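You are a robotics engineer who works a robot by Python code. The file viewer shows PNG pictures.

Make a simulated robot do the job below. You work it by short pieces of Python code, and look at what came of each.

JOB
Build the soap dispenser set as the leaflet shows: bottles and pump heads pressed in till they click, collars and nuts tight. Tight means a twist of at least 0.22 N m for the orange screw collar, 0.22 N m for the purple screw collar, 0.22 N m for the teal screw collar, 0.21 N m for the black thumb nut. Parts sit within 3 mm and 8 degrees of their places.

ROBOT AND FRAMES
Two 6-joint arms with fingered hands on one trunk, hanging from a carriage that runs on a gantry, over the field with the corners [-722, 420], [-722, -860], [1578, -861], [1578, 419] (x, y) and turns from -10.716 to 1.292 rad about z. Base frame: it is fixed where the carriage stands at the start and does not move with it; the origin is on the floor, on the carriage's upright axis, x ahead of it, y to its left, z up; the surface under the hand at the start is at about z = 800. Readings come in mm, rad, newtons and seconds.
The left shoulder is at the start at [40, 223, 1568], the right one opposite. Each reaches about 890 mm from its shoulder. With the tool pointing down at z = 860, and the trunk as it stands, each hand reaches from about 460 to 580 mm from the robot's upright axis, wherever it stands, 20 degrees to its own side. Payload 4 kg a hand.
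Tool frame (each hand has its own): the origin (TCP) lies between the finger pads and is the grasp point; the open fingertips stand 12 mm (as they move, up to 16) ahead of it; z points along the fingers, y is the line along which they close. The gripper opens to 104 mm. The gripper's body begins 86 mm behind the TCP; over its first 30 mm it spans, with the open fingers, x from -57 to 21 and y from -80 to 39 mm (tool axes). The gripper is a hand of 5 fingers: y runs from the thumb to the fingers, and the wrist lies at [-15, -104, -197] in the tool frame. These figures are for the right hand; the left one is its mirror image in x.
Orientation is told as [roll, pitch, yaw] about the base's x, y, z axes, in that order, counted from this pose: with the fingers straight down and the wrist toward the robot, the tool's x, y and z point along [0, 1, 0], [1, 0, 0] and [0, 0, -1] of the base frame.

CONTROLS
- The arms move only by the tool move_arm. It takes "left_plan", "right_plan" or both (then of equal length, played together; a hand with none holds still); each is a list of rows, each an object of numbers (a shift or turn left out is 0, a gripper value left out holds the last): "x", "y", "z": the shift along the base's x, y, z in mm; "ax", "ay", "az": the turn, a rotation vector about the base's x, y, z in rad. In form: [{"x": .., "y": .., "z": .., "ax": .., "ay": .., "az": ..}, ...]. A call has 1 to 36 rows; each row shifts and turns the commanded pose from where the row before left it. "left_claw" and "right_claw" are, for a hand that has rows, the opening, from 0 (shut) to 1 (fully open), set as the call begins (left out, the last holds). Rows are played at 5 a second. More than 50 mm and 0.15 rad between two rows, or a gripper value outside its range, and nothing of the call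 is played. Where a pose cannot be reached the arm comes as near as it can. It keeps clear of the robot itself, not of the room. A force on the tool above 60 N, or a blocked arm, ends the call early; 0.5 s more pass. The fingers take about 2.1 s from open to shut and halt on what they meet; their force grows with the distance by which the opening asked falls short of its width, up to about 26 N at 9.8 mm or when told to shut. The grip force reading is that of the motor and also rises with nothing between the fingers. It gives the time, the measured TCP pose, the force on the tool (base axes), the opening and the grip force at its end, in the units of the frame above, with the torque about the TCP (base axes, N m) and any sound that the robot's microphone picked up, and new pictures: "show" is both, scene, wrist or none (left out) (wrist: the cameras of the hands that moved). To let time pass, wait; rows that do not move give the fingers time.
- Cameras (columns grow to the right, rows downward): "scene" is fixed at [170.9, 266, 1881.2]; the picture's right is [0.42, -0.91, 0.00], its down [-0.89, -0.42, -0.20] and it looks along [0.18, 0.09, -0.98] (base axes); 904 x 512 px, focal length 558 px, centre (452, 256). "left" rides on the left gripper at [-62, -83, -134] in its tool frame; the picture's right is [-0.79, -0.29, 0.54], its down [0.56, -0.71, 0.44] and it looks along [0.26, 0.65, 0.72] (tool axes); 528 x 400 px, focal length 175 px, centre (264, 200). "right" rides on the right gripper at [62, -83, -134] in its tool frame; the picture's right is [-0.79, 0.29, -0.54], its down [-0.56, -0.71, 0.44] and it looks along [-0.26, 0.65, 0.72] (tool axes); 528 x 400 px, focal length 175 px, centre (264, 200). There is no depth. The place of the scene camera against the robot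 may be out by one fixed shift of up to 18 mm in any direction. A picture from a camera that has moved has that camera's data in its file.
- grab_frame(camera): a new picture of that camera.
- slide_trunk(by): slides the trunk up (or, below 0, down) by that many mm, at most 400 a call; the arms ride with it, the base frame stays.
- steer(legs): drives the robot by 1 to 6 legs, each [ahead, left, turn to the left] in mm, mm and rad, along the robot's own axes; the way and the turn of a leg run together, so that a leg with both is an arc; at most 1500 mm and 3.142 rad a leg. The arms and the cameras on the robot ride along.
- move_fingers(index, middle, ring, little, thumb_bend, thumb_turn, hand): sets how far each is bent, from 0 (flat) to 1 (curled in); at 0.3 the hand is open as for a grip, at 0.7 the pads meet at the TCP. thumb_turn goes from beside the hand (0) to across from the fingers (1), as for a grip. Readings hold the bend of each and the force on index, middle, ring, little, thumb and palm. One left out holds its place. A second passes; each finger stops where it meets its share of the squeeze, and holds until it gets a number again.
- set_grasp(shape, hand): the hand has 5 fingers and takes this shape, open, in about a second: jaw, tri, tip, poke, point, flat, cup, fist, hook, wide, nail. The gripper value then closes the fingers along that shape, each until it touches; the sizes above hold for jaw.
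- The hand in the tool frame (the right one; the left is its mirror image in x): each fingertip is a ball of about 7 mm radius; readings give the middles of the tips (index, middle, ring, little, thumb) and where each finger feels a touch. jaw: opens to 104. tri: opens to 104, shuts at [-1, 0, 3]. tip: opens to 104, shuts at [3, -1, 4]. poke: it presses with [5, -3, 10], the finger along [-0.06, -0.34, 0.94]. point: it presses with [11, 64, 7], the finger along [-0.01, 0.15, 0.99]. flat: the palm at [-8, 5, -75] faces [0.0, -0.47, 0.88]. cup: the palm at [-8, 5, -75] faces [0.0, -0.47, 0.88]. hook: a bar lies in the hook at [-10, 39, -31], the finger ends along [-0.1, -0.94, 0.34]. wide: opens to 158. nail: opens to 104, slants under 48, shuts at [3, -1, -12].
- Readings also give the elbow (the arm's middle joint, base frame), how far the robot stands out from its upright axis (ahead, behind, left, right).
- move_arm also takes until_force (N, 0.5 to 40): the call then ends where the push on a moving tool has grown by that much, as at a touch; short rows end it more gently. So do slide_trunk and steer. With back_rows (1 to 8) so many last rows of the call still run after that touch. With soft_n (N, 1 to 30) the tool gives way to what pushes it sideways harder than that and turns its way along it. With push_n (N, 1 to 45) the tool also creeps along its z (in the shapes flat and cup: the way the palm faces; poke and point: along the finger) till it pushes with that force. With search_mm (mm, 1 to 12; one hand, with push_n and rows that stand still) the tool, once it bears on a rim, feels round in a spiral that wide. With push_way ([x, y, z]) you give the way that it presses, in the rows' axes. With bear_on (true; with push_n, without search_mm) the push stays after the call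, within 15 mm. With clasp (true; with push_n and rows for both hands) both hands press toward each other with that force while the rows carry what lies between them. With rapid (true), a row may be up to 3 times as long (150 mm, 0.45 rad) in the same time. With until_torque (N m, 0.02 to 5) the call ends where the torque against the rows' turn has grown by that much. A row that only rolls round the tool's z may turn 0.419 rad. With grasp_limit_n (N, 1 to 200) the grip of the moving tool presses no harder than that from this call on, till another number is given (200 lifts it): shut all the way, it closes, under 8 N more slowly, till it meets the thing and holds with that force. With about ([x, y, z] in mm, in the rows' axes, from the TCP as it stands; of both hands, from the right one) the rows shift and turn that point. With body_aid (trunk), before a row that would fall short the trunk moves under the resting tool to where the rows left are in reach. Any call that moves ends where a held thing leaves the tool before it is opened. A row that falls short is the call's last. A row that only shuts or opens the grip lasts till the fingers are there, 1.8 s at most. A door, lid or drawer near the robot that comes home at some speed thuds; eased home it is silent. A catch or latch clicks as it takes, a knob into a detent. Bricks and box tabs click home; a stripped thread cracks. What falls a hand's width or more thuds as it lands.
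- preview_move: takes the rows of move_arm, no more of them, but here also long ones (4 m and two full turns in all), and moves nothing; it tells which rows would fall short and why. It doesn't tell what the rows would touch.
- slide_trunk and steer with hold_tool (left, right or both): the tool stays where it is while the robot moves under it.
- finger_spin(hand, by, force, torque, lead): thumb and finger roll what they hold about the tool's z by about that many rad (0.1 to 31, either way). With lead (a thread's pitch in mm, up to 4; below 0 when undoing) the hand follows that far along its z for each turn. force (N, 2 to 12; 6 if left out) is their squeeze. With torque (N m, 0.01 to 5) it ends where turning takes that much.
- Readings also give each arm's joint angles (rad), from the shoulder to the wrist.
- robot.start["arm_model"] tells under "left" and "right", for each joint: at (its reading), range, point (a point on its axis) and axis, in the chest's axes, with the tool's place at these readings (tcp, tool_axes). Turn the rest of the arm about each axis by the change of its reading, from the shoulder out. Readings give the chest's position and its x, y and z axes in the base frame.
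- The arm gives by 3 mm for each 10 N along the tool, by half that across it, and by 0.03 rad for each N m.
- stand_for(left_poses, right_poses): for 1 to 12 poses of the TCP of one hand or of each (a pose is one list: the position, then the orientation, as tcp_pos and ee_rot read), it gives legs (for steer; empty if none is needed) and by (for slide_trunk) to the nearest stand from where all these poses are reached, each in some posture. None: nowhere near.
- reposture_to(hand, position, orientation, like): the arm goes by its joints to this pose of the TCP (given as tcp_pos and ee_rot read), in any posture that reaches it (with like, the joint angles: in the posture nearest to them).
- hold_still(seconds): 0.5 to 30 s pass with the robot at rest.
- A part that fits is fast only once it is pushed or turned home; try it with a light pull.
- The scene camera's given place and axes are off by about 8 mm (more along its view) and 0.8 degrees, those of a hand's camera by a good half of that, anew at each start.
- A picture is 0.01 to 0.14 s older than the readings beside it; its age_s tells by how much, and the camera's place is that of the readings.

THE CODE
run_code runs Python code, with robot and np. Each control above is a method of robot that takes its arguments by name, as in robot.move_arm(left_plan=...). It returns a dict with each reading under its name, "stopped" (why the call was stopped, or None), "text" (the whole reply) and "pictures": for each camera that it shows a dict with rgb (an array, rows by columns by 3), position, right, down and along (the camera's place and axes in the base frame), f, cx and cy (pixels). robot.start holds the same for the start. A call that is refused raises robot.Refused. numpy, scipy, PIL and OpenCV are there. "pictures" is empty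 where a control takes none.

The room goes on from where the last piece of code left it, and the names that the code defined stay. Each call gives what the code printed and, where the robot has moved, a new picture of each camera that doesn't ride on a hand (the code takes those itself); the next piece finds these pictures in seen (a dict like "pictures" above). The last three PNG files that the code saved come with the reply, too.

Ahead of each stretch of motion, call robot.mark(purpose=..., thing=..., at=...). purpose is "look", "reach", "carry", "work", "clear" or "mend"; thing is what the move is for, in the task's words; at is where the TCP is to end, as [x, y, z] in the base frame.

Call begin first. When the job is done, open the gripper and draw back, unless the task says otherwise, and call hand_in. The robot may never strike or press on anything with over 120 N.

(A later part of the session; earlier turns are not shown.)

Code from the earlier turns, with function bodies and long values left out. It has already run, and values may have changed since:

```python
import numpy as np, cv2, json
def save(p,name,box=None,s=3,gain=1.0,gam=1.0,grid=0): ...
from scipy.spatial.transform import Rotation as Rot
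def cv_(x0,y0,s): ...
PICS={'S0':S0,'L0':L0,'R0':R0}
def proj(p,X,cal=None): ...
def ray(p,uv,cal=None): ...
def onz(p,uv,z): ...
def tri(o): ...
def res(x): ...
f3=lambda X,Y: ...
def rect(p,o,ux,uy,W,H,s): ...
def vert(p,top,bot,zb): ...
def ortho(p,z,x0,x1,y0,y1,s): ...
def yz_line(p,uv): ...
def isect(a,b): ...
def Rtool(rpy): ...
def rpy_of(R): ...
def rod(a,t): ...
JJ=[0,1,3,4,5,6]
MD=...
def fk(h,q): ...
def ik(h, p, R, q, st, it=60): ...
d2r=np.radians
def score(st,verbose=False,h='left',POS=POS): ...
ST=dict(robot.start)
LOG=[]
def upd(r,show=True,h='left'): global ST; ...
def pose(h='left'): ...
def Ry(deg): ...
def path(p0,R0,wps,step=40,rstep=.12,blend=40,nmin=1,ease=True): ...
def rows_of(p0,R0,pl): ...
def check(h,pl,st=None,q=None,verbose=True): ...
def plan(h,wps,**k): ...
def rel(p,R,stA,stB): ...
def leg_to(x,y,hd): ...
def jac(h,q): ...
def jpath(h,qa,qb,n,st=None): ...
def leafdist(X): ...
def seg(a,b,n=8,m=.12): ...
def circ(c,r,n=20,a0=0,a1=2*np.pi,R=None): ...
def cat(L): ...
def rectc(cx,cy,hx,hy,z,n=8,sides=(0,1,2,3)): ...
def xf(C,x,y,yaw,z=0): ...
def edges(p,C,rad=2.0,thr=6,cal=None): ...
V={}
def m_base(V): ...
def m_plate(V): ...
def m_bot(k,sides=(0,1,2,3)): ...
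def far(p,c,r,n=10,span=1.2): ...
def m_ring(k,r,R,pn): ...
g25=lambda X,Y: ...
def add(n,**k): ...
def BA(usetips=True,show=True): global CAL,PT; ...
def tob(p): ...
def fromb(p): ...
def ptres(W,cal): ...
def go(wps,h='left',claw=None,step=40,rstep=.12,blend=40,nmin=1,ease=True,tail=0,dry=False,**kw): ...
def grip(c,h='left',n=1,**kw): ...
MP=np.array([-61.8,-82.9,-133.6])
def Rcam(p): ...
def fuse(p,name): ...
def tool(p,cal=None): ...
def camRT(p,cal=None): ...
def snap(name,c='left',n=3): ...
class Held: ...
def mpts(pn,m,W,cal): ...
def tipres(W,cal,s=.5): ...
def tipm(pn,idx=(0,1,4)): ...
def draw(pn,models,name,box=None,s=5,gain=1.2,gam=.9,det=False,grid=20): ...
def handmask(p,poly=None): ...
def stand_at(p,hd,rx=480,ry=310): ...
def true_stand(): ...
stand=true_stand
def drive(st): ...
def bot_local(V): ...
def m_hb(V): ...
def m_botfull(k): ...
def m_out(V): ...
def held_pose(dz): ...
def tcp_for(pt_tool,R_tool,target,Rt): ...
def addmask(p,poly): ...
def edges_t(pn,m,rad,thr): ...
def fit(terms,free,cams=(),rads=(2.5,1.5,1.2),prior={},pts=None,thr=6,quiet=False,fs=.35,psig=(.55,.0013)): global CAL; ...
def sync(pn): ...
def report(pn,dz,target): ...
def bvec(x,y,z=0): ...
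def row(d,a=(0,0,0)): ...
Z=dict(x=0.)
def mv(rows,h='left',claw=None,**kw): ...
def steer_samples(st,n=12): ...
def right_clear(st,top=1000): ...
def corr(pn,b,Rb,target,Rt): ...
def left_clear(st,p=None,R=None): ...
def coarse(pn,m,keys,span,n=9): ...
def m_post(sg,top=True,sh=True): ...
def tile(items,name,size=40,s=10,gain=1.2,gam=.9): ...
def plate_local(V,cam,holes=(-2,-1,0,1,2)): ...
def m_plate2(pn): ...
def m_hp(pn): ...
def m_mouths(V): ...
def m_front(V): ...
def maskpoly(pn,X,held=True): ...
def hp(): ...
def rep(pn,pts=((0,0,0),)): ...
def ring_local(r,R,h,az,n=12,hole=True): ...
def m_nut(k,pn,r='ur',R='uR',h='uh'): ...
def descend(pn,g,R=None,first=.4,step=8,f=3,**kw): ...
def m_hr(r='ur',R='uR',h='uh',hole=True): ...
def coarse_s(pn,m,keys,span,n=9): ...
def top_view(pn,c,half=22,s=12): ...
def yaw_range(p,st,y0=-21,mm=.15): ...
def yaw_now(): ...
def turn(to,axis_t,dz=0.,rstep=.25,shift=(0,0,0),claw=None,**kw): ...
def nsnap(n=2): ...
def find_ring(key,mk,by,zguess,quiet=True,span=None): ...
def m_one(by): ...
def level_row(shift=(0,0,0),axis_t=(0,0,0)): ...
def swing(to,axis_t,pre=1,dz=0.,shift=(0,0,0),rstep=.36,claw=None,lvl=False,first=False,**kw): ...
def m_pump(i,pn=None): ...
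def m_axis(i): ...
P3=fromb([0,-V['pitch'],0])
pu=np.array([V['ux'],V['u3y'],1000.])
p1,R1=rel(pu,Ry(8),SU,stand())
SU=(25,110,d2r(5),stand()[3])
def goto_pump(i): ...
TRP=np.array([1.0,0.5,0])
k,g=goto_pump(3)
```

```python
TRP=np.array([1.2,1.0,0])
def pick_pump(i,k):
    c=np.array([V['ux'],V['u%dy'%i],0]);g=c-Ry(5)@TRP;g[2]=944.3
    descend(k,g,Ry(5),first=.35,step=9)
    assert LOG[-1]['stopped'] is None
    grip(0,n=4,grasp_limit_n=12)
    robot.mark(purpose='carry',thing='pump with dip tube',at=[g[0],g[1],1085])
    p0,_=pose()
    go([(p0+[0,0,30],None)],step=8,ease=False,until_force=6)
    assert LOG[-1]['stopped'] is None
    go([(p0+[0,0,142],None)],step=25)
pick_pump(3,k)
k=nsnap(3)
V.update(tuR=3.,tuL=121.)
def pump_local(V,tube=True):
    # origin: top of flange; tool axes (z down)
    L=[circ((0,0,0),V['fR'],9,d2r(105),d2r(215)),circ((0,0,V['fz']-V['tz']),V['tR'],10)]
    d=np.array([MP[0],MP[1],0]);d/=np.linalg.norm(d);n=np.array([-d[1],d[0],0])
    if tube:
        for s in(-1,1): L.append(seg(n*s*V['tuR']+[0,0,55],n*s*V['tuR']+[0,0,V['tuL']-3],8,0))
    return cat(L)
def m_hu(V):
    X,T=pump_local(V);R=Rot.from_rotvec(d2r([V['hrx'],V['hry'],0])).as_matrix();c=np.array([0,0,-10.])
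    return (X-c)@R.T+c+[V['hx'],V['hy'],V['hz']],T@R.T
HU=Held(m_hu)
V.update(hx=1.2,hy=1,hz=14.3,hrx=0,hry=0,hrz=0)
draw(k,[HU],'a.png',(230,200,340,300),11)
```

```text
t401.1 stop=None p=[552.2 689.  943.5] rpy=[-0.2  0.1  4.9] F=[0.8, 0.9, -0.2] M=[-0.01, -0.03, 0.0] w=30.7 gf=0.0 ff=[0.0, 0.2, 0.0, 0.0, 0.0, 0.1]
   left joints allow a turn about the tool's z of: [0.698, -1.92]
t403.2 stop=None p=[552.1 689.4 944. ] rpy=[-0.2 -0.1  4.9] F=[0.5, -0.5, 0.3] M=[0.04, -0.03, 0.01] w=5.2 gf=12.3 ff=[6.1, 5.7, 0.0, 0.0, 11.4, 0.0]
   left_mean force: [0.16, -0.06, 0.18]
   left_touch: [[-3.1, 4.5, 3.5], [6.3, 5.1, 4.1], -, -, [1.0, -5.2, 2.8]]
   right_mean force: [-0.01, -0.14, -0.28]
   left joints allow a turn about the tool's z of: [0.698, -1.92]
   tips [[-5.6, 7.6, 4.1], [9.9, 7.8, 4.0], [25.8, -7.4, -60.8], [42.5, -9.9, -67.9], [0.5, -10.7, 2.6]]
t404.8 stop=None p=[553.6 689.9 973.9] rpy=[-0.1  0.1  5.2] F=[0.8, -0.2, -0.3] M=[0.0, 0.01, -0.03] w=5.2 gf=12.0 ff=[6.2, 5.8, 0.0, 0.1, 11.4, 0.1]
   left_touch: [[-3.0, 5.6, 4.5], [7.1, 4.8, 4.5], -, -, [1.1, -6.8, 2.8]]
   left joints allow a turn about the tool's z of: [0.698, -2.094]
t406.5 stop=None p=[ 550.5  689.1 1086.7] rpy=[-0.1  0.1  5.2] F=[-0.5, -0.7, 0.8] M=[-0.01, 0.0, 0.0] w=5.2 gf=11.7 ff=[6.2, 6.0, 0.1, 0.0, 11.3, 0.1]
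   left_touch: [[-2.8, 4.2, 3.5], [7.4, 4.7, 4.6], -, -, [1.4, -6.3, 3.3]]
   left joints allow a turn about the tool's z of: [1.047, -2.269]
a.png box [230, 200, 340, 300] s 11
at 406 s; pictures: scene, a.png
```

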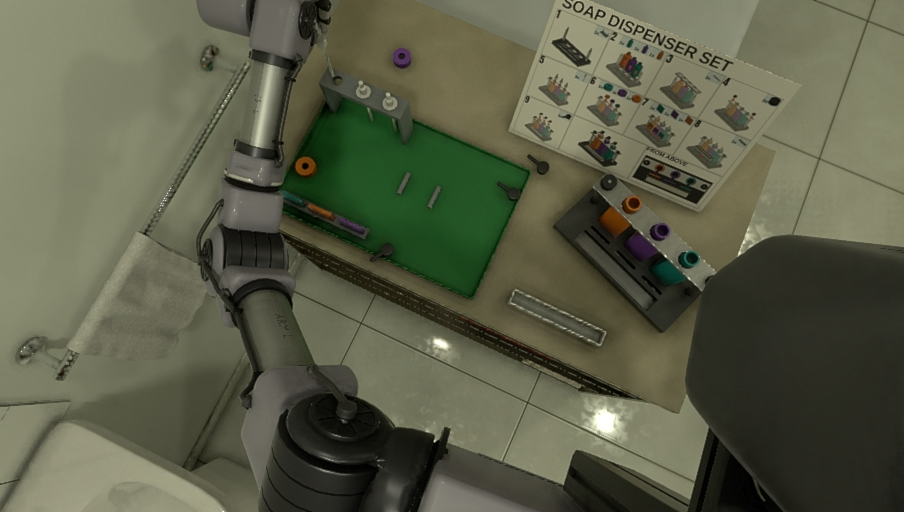

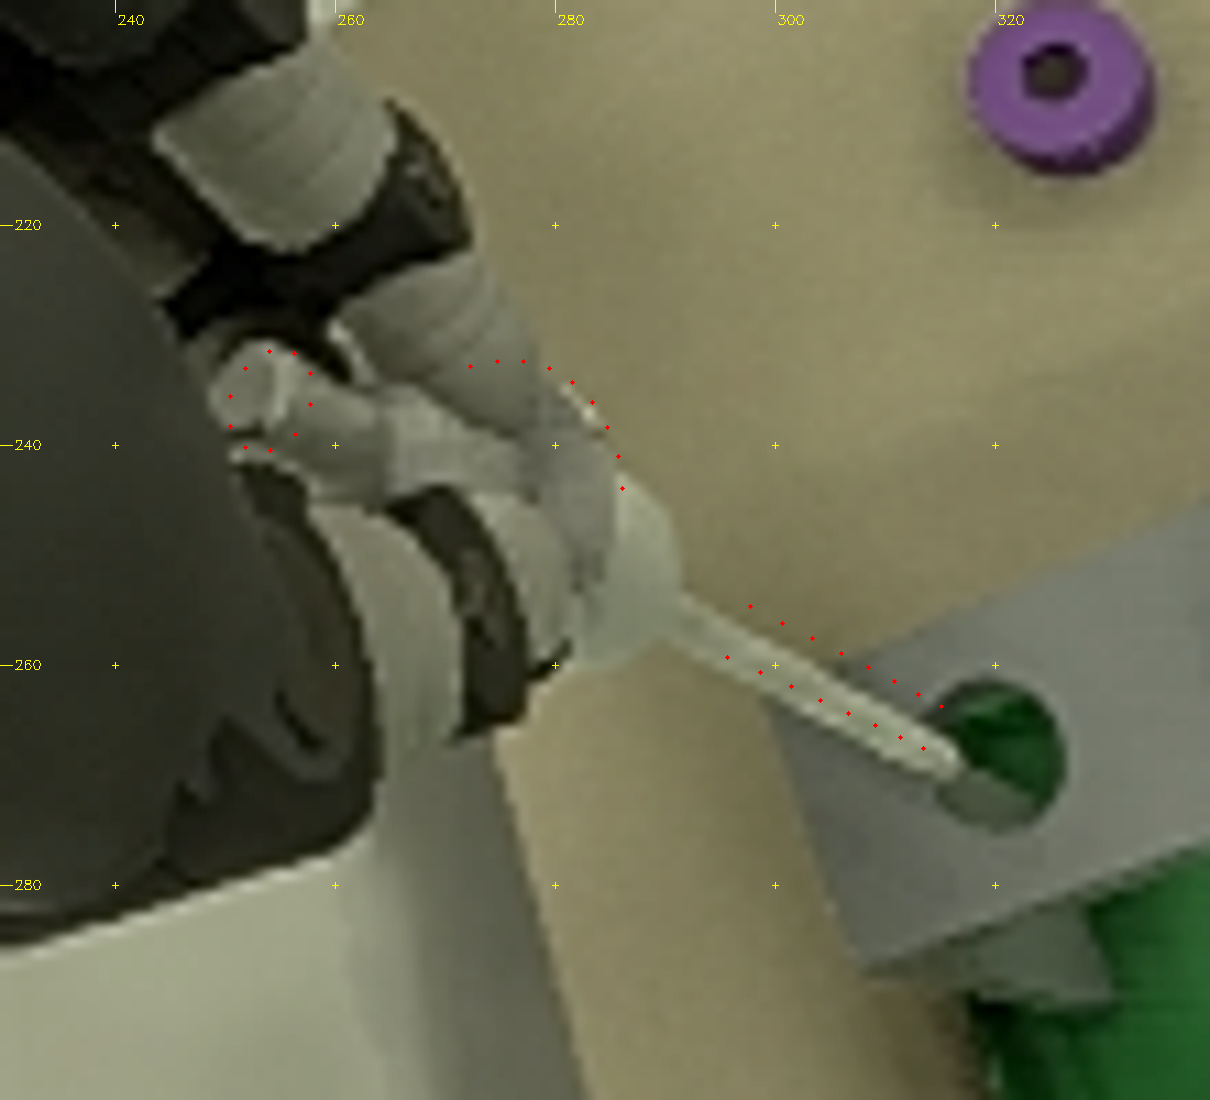

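```python
import inspect
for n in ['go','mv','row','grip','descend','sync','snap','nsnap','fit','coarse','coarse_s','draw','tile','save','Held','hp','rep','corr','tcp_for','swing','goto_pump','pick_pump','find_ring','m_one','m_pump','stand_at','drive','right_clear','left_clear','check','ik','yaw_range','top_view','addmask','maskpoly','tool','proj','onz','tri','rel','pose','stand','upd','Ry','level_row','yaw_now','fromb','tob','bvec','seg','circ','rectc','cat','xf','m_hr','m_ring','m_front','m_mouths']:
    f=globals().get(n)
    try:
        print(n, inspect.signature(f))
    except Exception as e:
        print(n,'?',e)
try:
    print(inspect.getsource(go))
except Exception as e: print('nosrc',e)
print(V)
print(pose(), stand())
print(type(HU), HU.__dict__ if hasattr(HU,'__dict__') else None)
```

```text
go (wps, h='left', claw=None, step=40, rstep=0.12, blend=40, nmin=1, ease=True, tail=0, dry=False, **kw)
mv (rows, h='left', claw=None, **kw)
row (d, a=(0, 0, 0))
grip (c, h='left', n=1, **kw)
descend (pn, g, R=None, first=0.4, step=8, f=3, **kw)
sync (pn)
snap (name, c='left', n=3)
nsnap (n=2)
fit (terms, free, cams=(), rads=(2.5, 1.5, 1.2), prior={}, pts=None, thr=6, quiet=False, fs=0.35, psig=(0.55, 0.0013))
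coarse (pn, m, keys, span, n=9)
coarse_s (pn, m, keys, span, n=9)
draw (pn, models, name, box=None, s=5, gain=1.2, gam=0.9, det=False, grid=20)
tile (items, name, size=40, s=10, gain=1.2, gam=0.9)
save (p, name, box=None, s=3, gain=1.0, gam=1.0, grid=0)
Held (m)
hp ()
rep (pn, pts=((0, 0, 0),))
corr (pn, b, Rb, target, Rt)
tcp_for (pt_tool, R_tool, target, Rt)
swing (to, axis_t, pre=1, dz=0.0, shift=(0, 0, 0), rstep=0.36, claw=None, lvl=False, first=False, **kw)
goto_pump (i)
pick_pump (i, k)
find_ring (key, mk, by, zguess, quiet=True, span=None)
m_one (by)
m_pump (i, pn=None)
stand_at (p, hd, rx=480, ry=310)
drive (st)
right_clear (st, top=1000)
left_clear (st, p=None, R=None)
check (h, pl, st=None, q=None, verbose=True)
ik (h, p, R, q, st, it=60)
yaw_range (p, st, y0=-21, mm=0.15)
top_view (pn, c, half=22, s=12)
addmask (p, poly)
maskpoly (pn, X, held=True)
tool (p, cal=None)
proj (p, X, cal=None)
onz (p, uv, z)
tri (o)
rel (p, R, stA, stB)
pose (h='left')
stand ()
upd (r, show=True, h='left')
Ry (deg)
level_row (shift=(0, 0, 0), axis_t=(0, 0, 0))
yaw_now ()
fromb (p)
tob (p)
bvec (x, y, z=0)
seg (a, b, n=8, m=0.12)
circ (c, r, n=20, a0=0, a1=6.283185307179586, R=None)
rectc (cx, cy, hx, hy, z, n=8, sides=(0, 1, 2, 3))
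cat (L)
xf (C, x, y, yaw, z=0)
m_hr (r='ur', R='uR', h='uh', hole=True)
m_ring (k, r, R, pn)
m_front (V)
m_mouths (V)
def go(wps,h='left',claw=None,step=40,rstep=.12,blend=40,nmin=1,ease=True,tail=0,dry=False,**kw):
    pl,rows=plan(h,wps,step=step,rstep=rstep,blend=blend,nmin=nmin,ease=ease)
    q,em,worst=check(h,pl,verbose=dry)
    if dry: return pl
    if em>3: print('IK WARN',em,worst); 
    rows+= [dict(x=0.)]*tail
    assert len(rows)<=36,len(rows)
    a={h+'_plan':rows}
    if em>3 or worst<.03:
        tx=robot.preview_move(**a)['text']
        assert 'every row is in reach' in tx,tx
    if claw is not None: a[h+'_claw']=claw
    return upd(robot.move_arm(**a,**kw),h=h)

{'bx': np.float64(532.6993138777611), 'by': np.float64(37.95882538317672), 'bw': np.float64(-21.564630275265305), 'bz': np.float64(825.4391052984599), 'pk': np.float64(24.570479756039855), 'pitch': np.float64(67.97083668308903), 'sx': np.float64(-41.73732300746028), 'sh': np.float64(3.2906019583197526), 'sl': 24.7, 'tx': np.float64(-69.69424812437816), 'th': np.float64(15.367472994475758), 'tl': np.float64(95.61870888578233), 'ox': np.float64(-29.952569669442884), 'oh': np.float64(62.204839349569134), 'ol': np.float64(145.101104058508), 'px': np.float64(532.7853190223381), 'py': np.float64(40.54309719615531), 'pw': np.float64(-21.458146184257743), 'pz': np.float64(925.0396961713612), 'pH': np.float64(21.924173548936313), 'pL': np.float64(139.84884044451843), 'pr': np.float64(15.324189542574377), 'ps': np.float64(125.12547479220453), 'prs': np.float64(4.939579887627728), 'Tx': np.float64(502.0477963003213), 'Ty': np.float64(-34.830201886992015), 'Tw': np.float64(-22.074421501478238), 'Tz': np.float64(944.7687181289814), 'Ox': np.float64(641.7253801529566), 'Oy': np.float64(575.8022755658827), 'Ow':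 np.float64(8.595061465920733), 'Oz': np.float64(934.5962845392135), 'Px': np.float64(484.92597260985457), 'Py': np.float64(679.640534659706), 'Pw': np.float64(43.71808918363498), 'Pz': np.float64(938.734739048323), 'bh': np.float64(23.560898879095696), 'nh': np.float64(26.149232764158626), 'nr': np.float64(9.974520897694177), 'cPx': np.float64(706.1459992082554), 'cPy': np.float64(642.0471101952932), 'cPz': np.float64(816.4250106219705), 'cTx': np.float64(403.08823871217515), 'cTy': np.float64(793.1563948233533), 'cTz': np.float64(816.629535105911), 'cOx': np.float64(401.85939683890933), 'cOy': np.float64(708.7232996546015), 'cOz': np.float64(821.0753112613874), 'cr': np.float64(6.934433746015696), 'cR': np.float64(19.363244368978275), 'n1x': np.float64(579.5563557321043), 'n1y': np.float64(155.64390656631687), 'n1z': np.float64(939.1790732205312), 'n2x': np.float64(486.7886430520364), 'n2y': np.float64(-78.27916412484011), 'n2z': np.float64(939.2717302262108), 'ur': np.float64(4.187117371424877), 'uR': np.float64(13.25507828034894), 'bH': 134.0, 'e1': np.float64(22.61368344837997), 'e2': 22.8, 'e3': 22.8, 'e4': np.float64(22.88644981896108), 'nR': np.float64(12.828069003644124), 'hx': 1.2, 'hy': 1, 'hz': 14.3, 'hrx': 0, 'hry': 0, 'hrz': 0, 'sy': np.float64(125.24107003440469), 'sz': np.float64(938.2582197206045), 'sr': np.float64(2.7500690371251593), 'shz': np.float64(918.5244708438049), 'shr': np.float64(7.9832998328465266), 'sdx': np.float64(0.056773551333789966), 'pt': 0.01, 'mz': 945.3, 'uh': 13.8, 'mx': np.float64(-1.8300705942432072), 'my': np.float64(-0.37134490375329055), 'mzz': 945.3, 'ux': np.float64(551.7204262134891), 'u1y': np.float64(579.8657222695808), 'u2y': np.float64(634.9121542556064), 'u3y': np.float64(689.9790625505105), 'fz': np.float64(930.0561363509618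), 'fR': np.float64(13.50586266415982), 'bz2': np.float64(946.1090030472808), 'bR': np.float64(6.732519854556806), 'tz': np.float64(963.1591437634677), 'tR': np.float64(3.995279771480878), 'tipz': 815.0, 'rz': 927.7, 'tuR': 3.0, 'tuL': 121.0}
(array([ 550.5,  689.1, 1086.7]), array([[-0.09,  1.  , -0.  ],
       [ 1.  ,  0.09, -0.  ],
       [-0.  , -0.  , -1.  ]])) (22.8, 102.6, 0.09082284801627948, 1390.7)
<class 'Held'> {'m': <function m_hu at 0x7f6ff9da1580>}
at 406 s; pictures: none, as the robot has not moved
```

```python
save(PICS['L64'],'/tmp/a.png',s=2)
draw('L64',[HU],'/tmp/b.png',s=9)
snap('S16','scene',3);save(PICS['S16'],'/tmp/c.png',s=1.5)
print(ST['left_finger forces'],ST['left_gripper_width'])
```

```text
/tmp/b.png box [235, 216, 330, 282] s 9
[6.2, 6.0, 0.1, 0.0, 11.3, 0.1] 5.2
at 406 s; pictures: a.png, b.png, c.png
```

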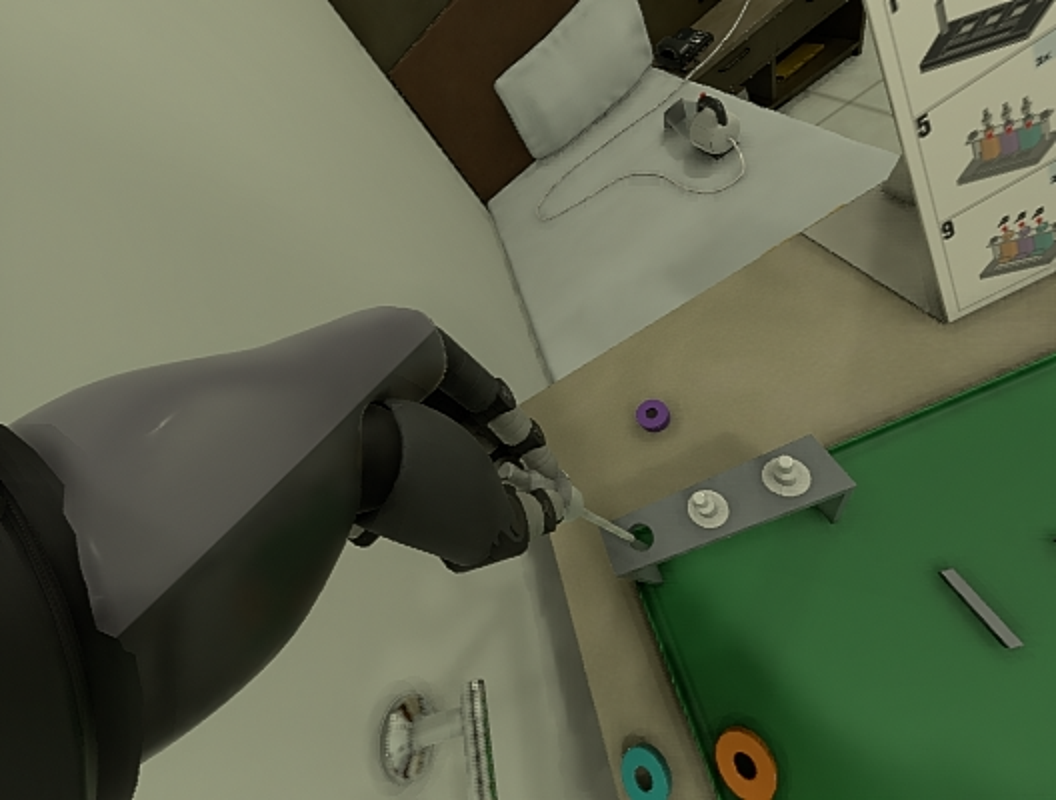

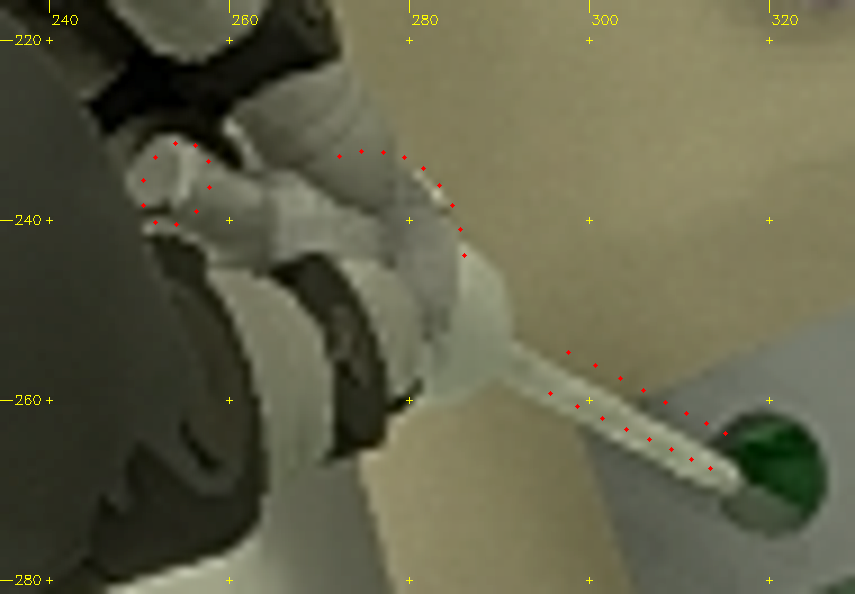

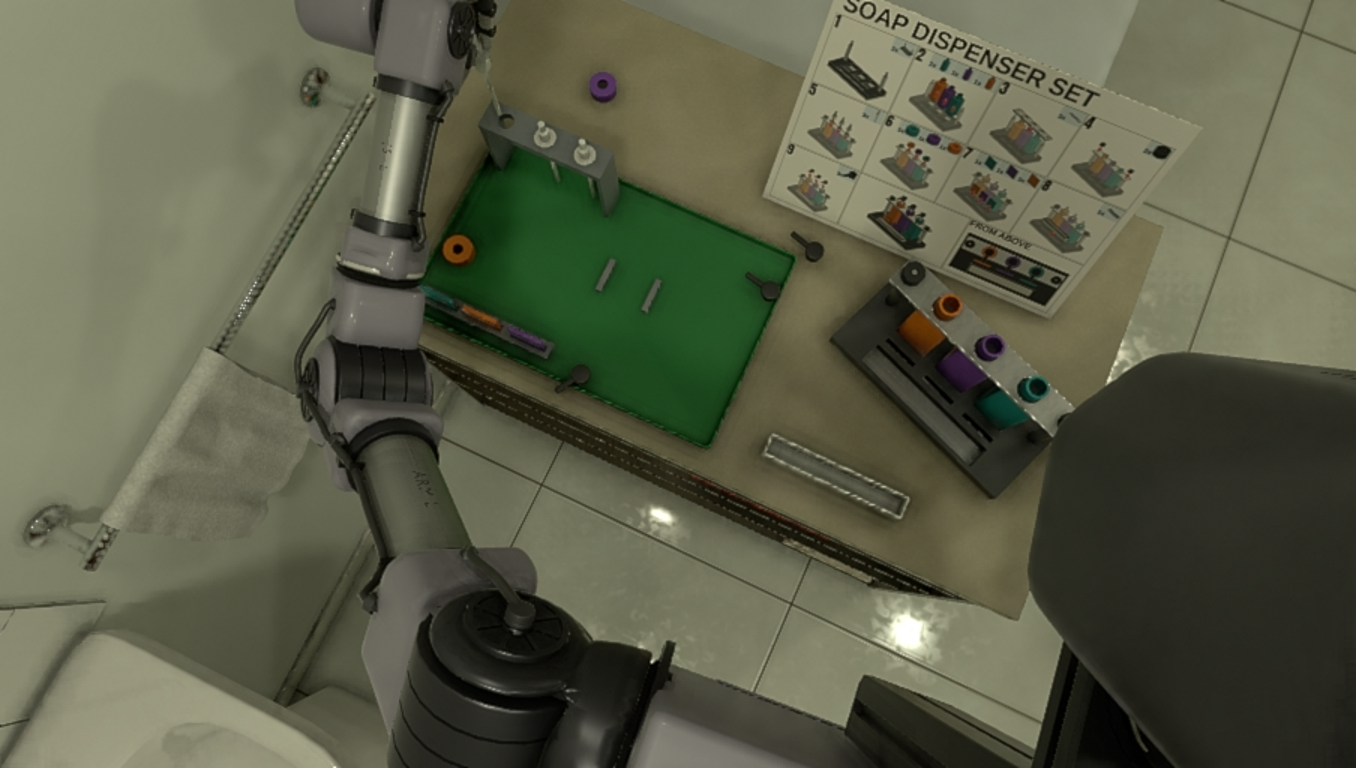

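```python
k='L64'
tp,tR=tool(PICS[k])
def m_tube_world(pn,z0=50,z1=None,n=10):
    # tube silhouette for a camera pn, pump held as in picture k
    def f(V):
        R=Rot.from_rotvec(d2r([V['hrx'],V['hry'],0])).as_matrix();c=np.array([0,0,-10.])
        A=lambda z: tp+tR@((np.array([0,0,z])-c)@R.T+c+[V['hx'],V['hy'],V['hz']])
        a,b=A(z0),A(z1 or V['tuL']-3);t=camRT(PICS[pn])[1];nn=np.cross(b-a,a-t);nn/=np.linalg.norm(nn)
        return cat([seg(a+s*nn*V['tuR'],b+s*nn*V['tuR'],n,0) for s in(-1,1)])
    return f
coarse(k,HU,['hrx','hry'],[4,4],n=11)
fit([(k,HU)],['hx','hy','hrx','hry','tuR'],prior=dict(hx=1.5,hy=1.5,hrx=3,hry=3,tuR=.3))
draw(k,[HU],'/tmp/b.png',s=9)
draw('S16',[m_tube_world('S16')],'/tmp/a.png',box=(295,10,375,95),s=9)
```

```text
coarse {'hrx': np.float64(2.4), 'hry': np.float64(0.0)}
hx=2.15(0.38), hy=1.48(0.49), hrx=2.52(1.21), hry=-0.32(0.94), tuR=2.67(0.16)
L64:29:0.09
/tmp/b.png box [234, 215, 331, 285] s 9
/tmp/a.png box [295, 10, 375, 95] s 9
at 406 s; pictures: b.png, a.png
```

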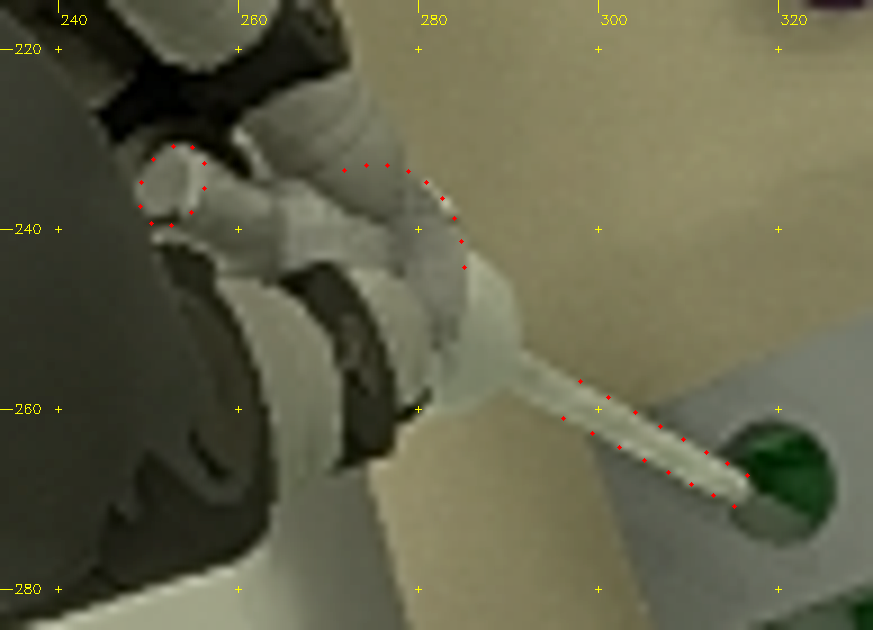

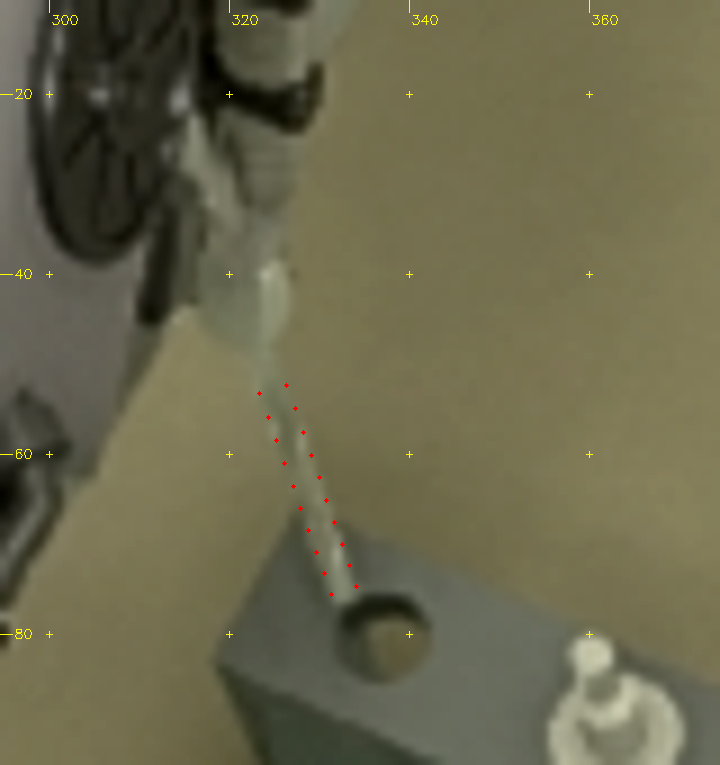

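```python
def m_racktube(i,pn):
    def f(V):
        c=np.array([V['ux'],V['u%dy'%i],0]);t=camRT(PICS[pn])[1];d=c-t;d[2]=0;d/=np.linalg.norm(d);n=np.array([-d[1],d[0],0]);az=np.arctan2(-d[1],-d[0])
        zt=V['fz']-V['tuL']
        return cat([seg(c+s*n*V['tuR']+[0,0,zt+3],c+s*n*V['tuR']+[0,0,zt+50],6,0) for s in(-1,1)]+[circ(c+[0,0,zt],V['tuR'],4,az-.7,az+1.15)])
    return f
draw('S16',[m_racktube(1,'S16'),m_racktube(2,'S16'),m_pump(1),m_pump(2)],'/tmp/a.png',s=11,gain=1.6)
def pump_local(V,tube=True):
    L=[circ((0,0,0),V['fR'],5,d2r(105),d2r(160)),circ((0,0,V['fz']-V['tz']),V['tR'],10)]
    d=np.array([MP[0],MP[1],0]);d/=np.linalg.norm(d);n=np.array([-d[1],d[0],0]);az=np.arctan2(d[1],d[0])
    if tube:
        for s in(-1,1): L.append(seg(n*s*V['tuR']+[0,0,55],n*s*V['tuR']+[0,0,V['tuL']-3],8,0))
        L.append(circ((0,0,V['tuL']),V['tuR'],4,az-.7,az+1.15))
    return cat(L)
draw(k,[HU],'/tmp/b.png',s=9)
print(MP)
```

```text
/tmp/a.png box [340, 65, 411, 146] s 11
/tmp/b.png box [234, 215, 333, 286] s 9
[ -61.8  -82.9 -133.6]
at 406 s; pictures: a.png, b.png
```

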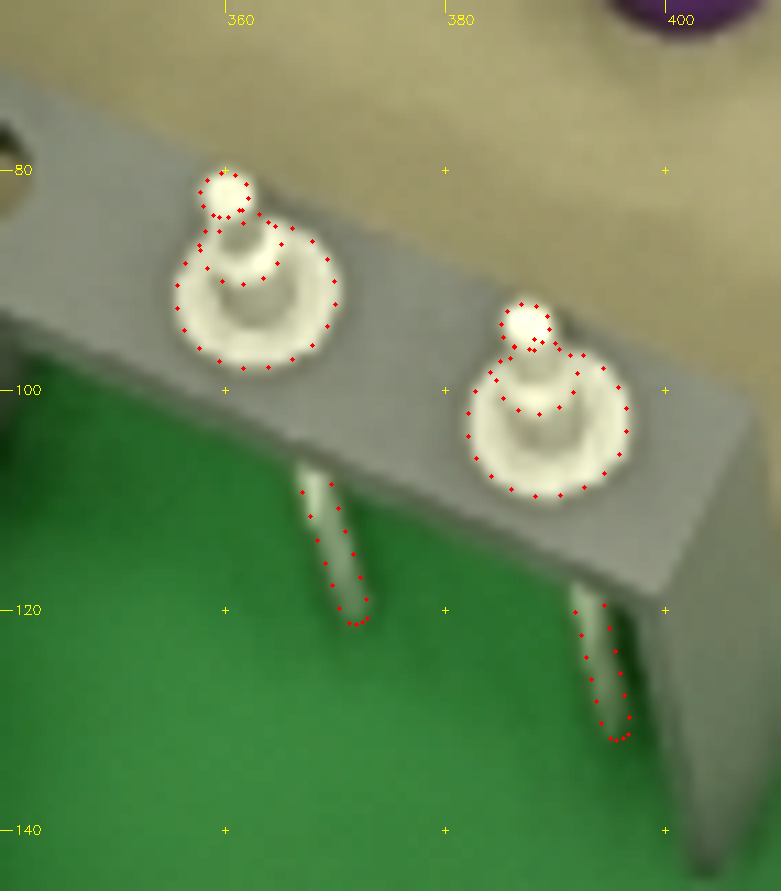

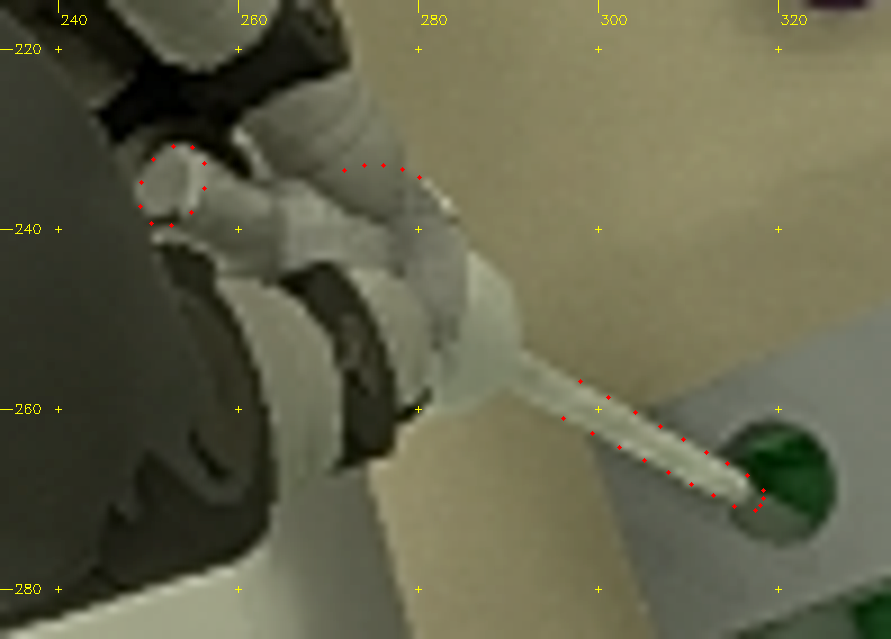

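```python
V['plr']=9.3;V['plz']=33.
def pump_local(V,tube=True):
    L=[circ((0,0,V['fz']-V['tz']),V['tR'],10)]
    d=np.array([MP[0],MP[1],0]);d/=np.linalg.norm(d);n=np.array([-d[1],d[0],0]);az=np.arctan2(d[1],d[0])
    L.append(circ((0,0,V['plz']),V['plr'],9,az-1.3,az+1.5))
    if tube:
        for s in(-1,1): L.append(seg(n*s*V['tuR']+[0,0,55],n*s*V['tuR']+[0,0,V['tuL']-5],8,0))
        L.append(circ((0,0,V['tuL']),V['tuR'],4,az-.7,az+1.15))
    return cat(L)
coarse(k,HU,['plz','plr'],[10,2],n=11)
fit([(k,HU)],['hx','hy','hrx','hry','plz','plr'],prior=dict(hx=1.5,hy=1.5,hrx=3,hry=3,plz=4,plr=1))
draw(k,[HU],'/tmp/b.png',s=9,det=True)
draw('S16',[m_tube_world('S16')],'/tmp/a.png',box=(295,10,375,95),s=9)
```

```text
coarse {'plz': np.float64(23.0), 'plr': np.float64(8.9)}
hx=2.40(0.24), hy=1.90(0.24), hrx=1.69(0.17), hry=0.31(0.17), plz=23.61(1.67), plr=9.09(0.58)
L64:33:0.07
/tmp/b.png box [234, 215, 331, 285] s 9
/tmp/a.png box [295, 10, 375, 95] s 9
at 406 s; pictures: b.png, a.png
```

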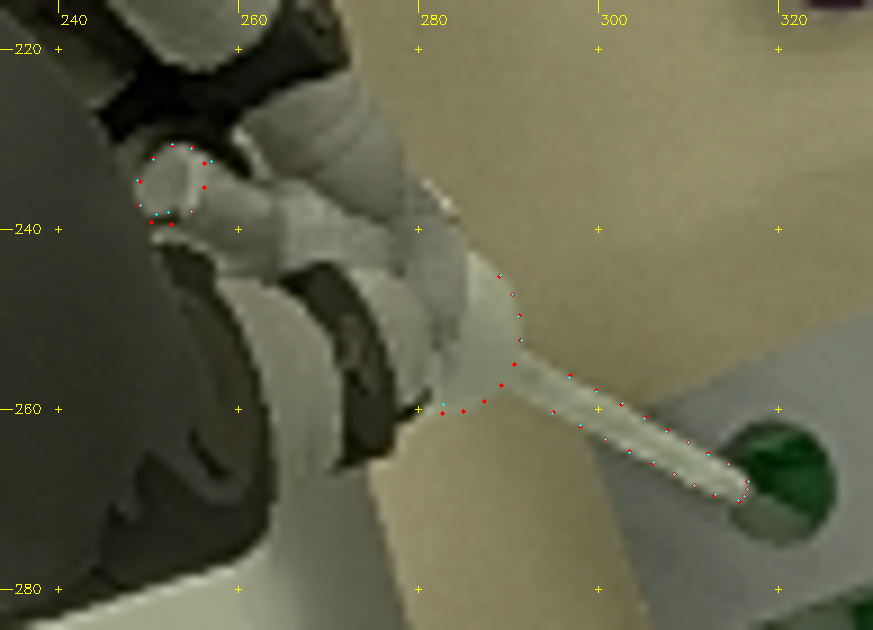

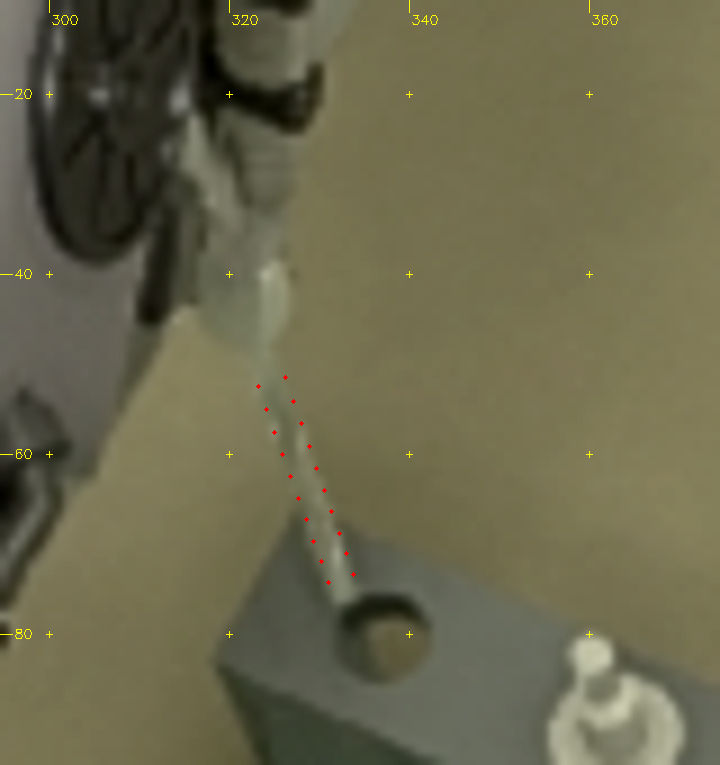

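```python
PT_=fromb([0,-68,0])
for rx,ry in[(520,330),(540,350),(560,380),(520,380),(500,400)]:
    st=stand_at(PT_,-21,rx,ry);print(rx,ry,np.round(st,2))
    q=ik('left',[PT_[0],PT_[1],1110],Ry(-21),ST['left_joint angles'],st)[0]
    check('left',[((PT_[0],PT_[1],z),Ry(-21)) for z in np.linspace(1110,960,12)],st,q)
    print('  q top',q[JJ])
    right_clear(st,990)
    p1,R1=rel((PT_[0],PT_[1],1110),Ry(-21),st,stand());print('  ride',p1);left_clear(st,p1,R1)
print(np.array(ST['left_joint angles'])[JJ],MD['left']['rng'][JJ])
```

```text
520 330 [ -96.02 -147.01   -0.37 1390.7 ]
left n=12 err=0.0 margin=0.23 maxjump=0.04 q=[ 0.14  0.21  1.84  0.19 -1.33  0.06] elbow=[ 118.   85. 1061.] elbow max y=87 min z=1061
  q top [ 0.36  0.28  2.08  0.27 -1.77  0.14]
right hand: to assembly 70, to leaflet 301, end [ 163. -684.  997.] lowest 961.0
  ride [ 510.73  478.4  1110.  ]
left: leaflet 199 way [[511.0, 478.0], [527.0, 388.0], [536.0, 296.0], [538.0, 203.0], [531.0, 111.0], [518.0, 20.0]] [ 508.  -25. 1110.]
540 350 [-121.86 -158.52   -0.37 1390.7 ]
left n=12 err=0.0 margin=0.29 maxjump=0.04 q=[ 0.2   0.25  1.75  0.24 -1.3   0.05] elbow=[ 115.   82. 1070.] elbow max y=87 min z=1070
  q top [ 0.4   0.33  1.99  0.33 -1.72  0.14]
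right hand: to assembly 70, to leaflet 301, end [ 138. -696.  997.] lowest 961.0
  ride [ 528.83  500.13 1110.  ]
left: leaflet 191 way [[529.0, 500.0], [543.0, 405.0], [549.0, 309.0], [547.0, 212.0], [537.0, 116.0], [520.0, 21.0]] [ 508.  -25. 1110.]
560 380 [-151.28 -179.36   -0.37 1390.7 ]
left n=12 err=0.0 margin=0.35 maxjump=0.04 q=[ 0.26  0.32  1.65  0.31 -1.26  0.03] elbow=[ 110.   74. 1082.] elbow max y=85 min z=1082
  q top [ 0.44  0.41  1.89  0.4  -1.66  0.12]
right hand: to assembly 70, to leaflet 301, end [ 108. -716.  997.] lowest 961.0
  ride [ 546.03  531.82 1110.  ]
left: leaflet 180 way [[546.0, 532.0], [558.0, 430.0], [562.0, 328.0], [557.0, 226.0], [543.0, 124.0], [522.0, 24.0]] [ 508.  -25. 1110.]
520 380 [-113.94 -193.69   -0.37 1390.7 ]
left n=12 err=0.0 margin=0.34 maxjump=0.04 q=[ 0.13  0.37  1.8   0.34 -1.27  0.09] elbow=[ 114.   91. 1076.] elbow max y=113 min z=1076
  q top [ 0.31  0.51  2.05  0.48 -1.66  0.23]
right hand: to assembly 70, to leaflet 301, end [ 146. -731.  997.] lowest 961.0
  ride [ 506.19  528.2  1110.  ]
left: leaflet 199 way [[506.0, 528.0], [525.0, 429.0], [536.0, 328.0], [539.0, 226.0], [532.0, 125.0], [518.0, 24.0]] [ 508.  -25. 1110.]
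500 400 [-102.43 -219.53   -0.37 1390.7 ]
left n=12 err=0.0 margin=0.41 maxjump=0.03 q=[ 0.05  0.47  1.85  0.41 -1.23  0.13] elbow=[ 114.  102. 1086.] elbow max y=144 min z=1086
  q top [ 0.22  0.67  2.11  0.6  -1.57  0.32]
right hand: to assembly 70, to leaflet 301, end [ 157. -757.  997.] lowest 961.0
  ride [ 484.46  546.3  1110.  ]
left: leaflet 206 way [[484.0, 546.0], [508.0, 444.0], [523.0, 340.0], [530.0, 236.0], [527.0, 131.0], [516.0, 26.0]] [ 508.  -25. 1110.]
[ 0.49  0.72  1.49  0.73 -1.36 -0.05] [[-1.15  2.97]
 [-0.4   2.57]
 [ 0.03  2.51]
 [-2.86  2.86]
 [-2.01  2.01]
 [-3.    3.  ]]
at 406 s; pictures: none, as the robot has not moved
```

```python
def hpu(z=0):
    R=Rot.from_rotvec(d2r([V['hrx'],V['hry'],0])).as_matrix();c=np.array([0,0,-10.])
    return (np.array([0,0,z])-c)@R.T+c+[V['hx'],V['hy'],V['hz']],R
def carry_pump(by,ztip=975,zend=958):
    P_=fromb([0,by,0]);st=stand_at(P_,-21,540,350)
    b,Rb=hpu(V['tuL']);tg,Rg=tcp_for(b,Rb,[P_[0],P_[1],ztip],Ry(-21))
    robot.mark(purpose='carry',thing='pump with dip tube',at=[P_[0],P_[1],962])
    p0,_=pose();p1,R1=rel(tg,Rg,st,stand());assert left_clear(st,p1,R1)>50
    go([((p0[0]-30,p0[1]-8,p1[2]),None),(p1,R1)],step=40,blend=20)
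    drive(st)
    k=nsnap();return k
k=carry_pump(-68)
def look_pump(k,by):
    fit([(k,HU)],['hx','hy','hrx','hry'],prior=dict(hx=.5,hy=.5,hrx=2,hry=2))
    tp,tR=tool(PICS[k]);print('tip',tob(tp+tR@hpu(V['tuL'])[0]),'plug',tob(tp+tR@hpu(V['plz'])[0]))
look_pump(k,-68)
draw(k,[HU,m_mouths,m_front],'/tmp/b.png',s=5,box=(200,180,420,400))
```

```text
left: leaflet 194 way [[527.0, 498.0], [541.0, 402.0], [547.0, 306.0], [545.0, 210.0], [535.0, 114.0], [517.0, 20.0]] [ 505.  -27. 1110.]
t408.2 stop=None p=[ 526.7  497.3 1108.4] rpy=[-0.2 -1.9  5.1] F=[1.2, 0.2, -0.4] M=[0.01, 0.01, 0.02] w=5.2 gf=11.8 ff=[6.4, 6.4, 0.1, 0.1, 10.8, 0.0]
   left_touch: [[-3.5, 5.4, 4.4], [6.4, 5.0, 2.9], -, -, [1.0, -6.3, 2.4]]
   left joints allow a turn about the tool's z of: [1.396, -1.571]
t410.4 stop=None p=[ 503.8  -28.  1108.2] rpy=[ -0.2  -1.7 -21.1] F=[0.1, 0.7, -0.4] M=[-0.01, 0.01, -0.03] w=5.5 gf=8.7 ff=[4.5, 5.8, 0.0, 0.0, 7.9, 0.1]
   left_touch: [[-2.6, 5.3, 3.9], [7.6, 6.0, 3.9], -, -, [0.5, -6.7, 3.4]]
   stand [-122.   -158.6    -0.37 1390.6 ] wanted [-121.86 -158.52   -0.37 1390.7 ]
hx=2.27(0.21), hy=2.18(0.23), hrx=0.32(0.19), hry=0.41(0.19)
L65:25:0.22
tip [  1.88 -68.76 973.26] plug [  -0.32  -69.2  1070.62]
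/tmp/b.png box [200, 180, 420, 400] s 5
at 410 s; pictures: scene, b.png
```

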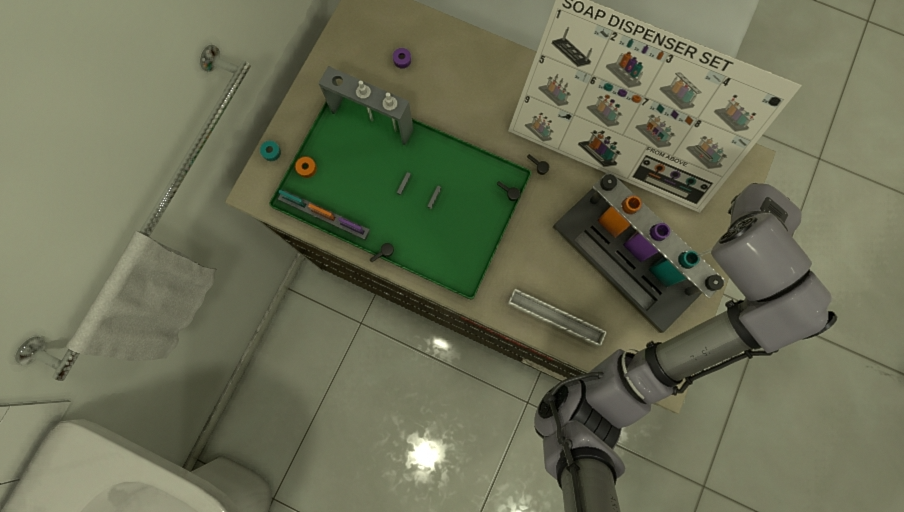

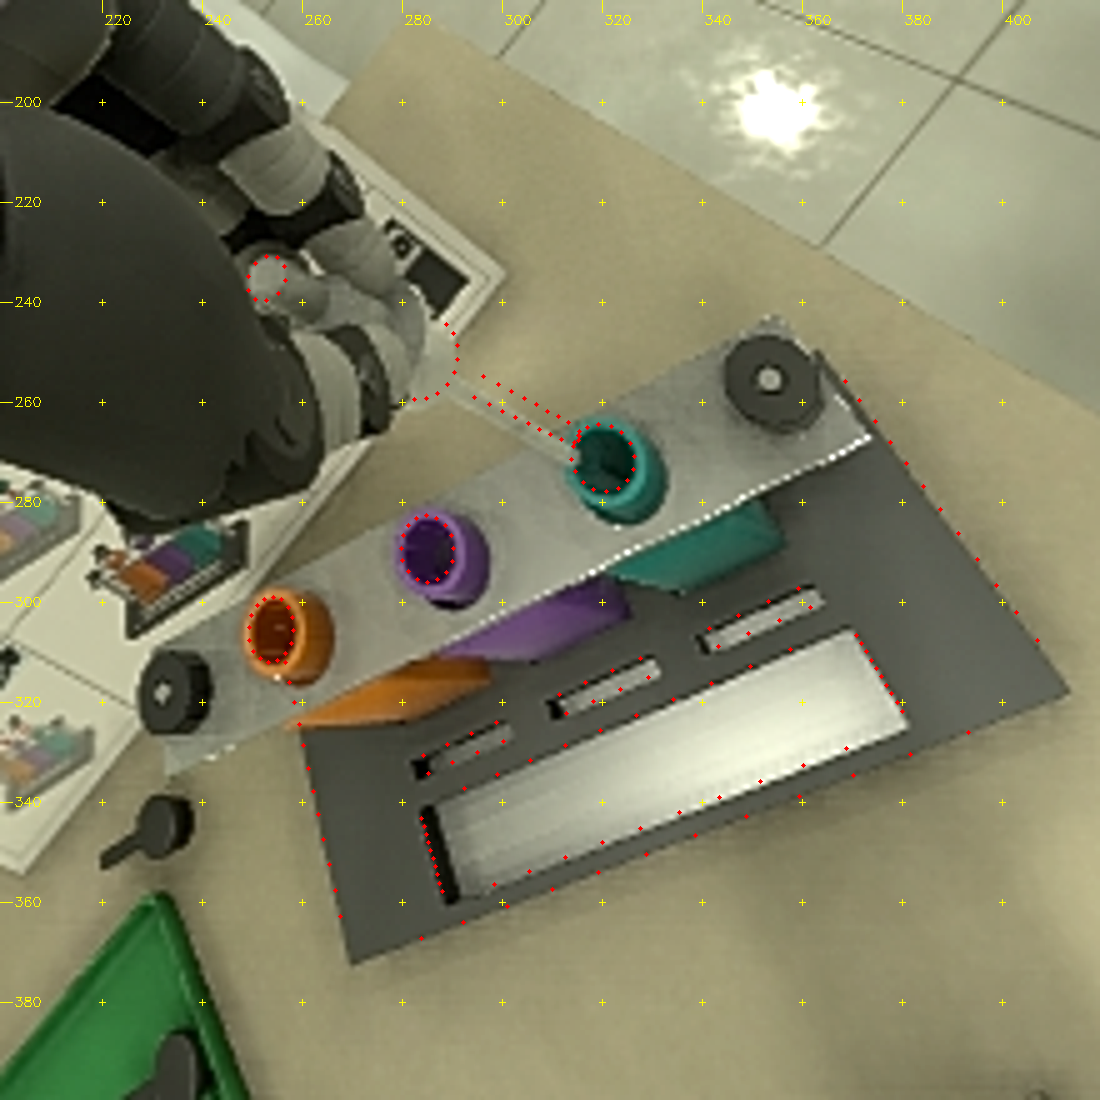

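```python
k=nsnap(4)
V.update(hx=2.4,hy=1.9,hrx=1.7,hry=.3)
coarse(k,HU,['hrx','hry'],[4,4],n=17)
look_pump(k,-68)
draw(k,[HU],'/tmp/b.png',s=9,det=True,gain=1.3)
save(PICS[k],'/tmp/a.png',(234,215,331,285),9,1.3,.9,20)
```

```text
coarse {'hrx': np.float64(3.2), 'hry': np.float64(1.3)}
hx=2.63(0.19), hy=1.58(0.19), hrx=2.43(0.17), hry=1.60(0.15)
L66:32:0.08
tip [ -3.57 -65.71 973.26] plug [  -2.17  -68.15 1070.61]
/tmp/b.png box [234, 215, 330, 287] s 9
at 410 s; pictures: b.png, a.png
```

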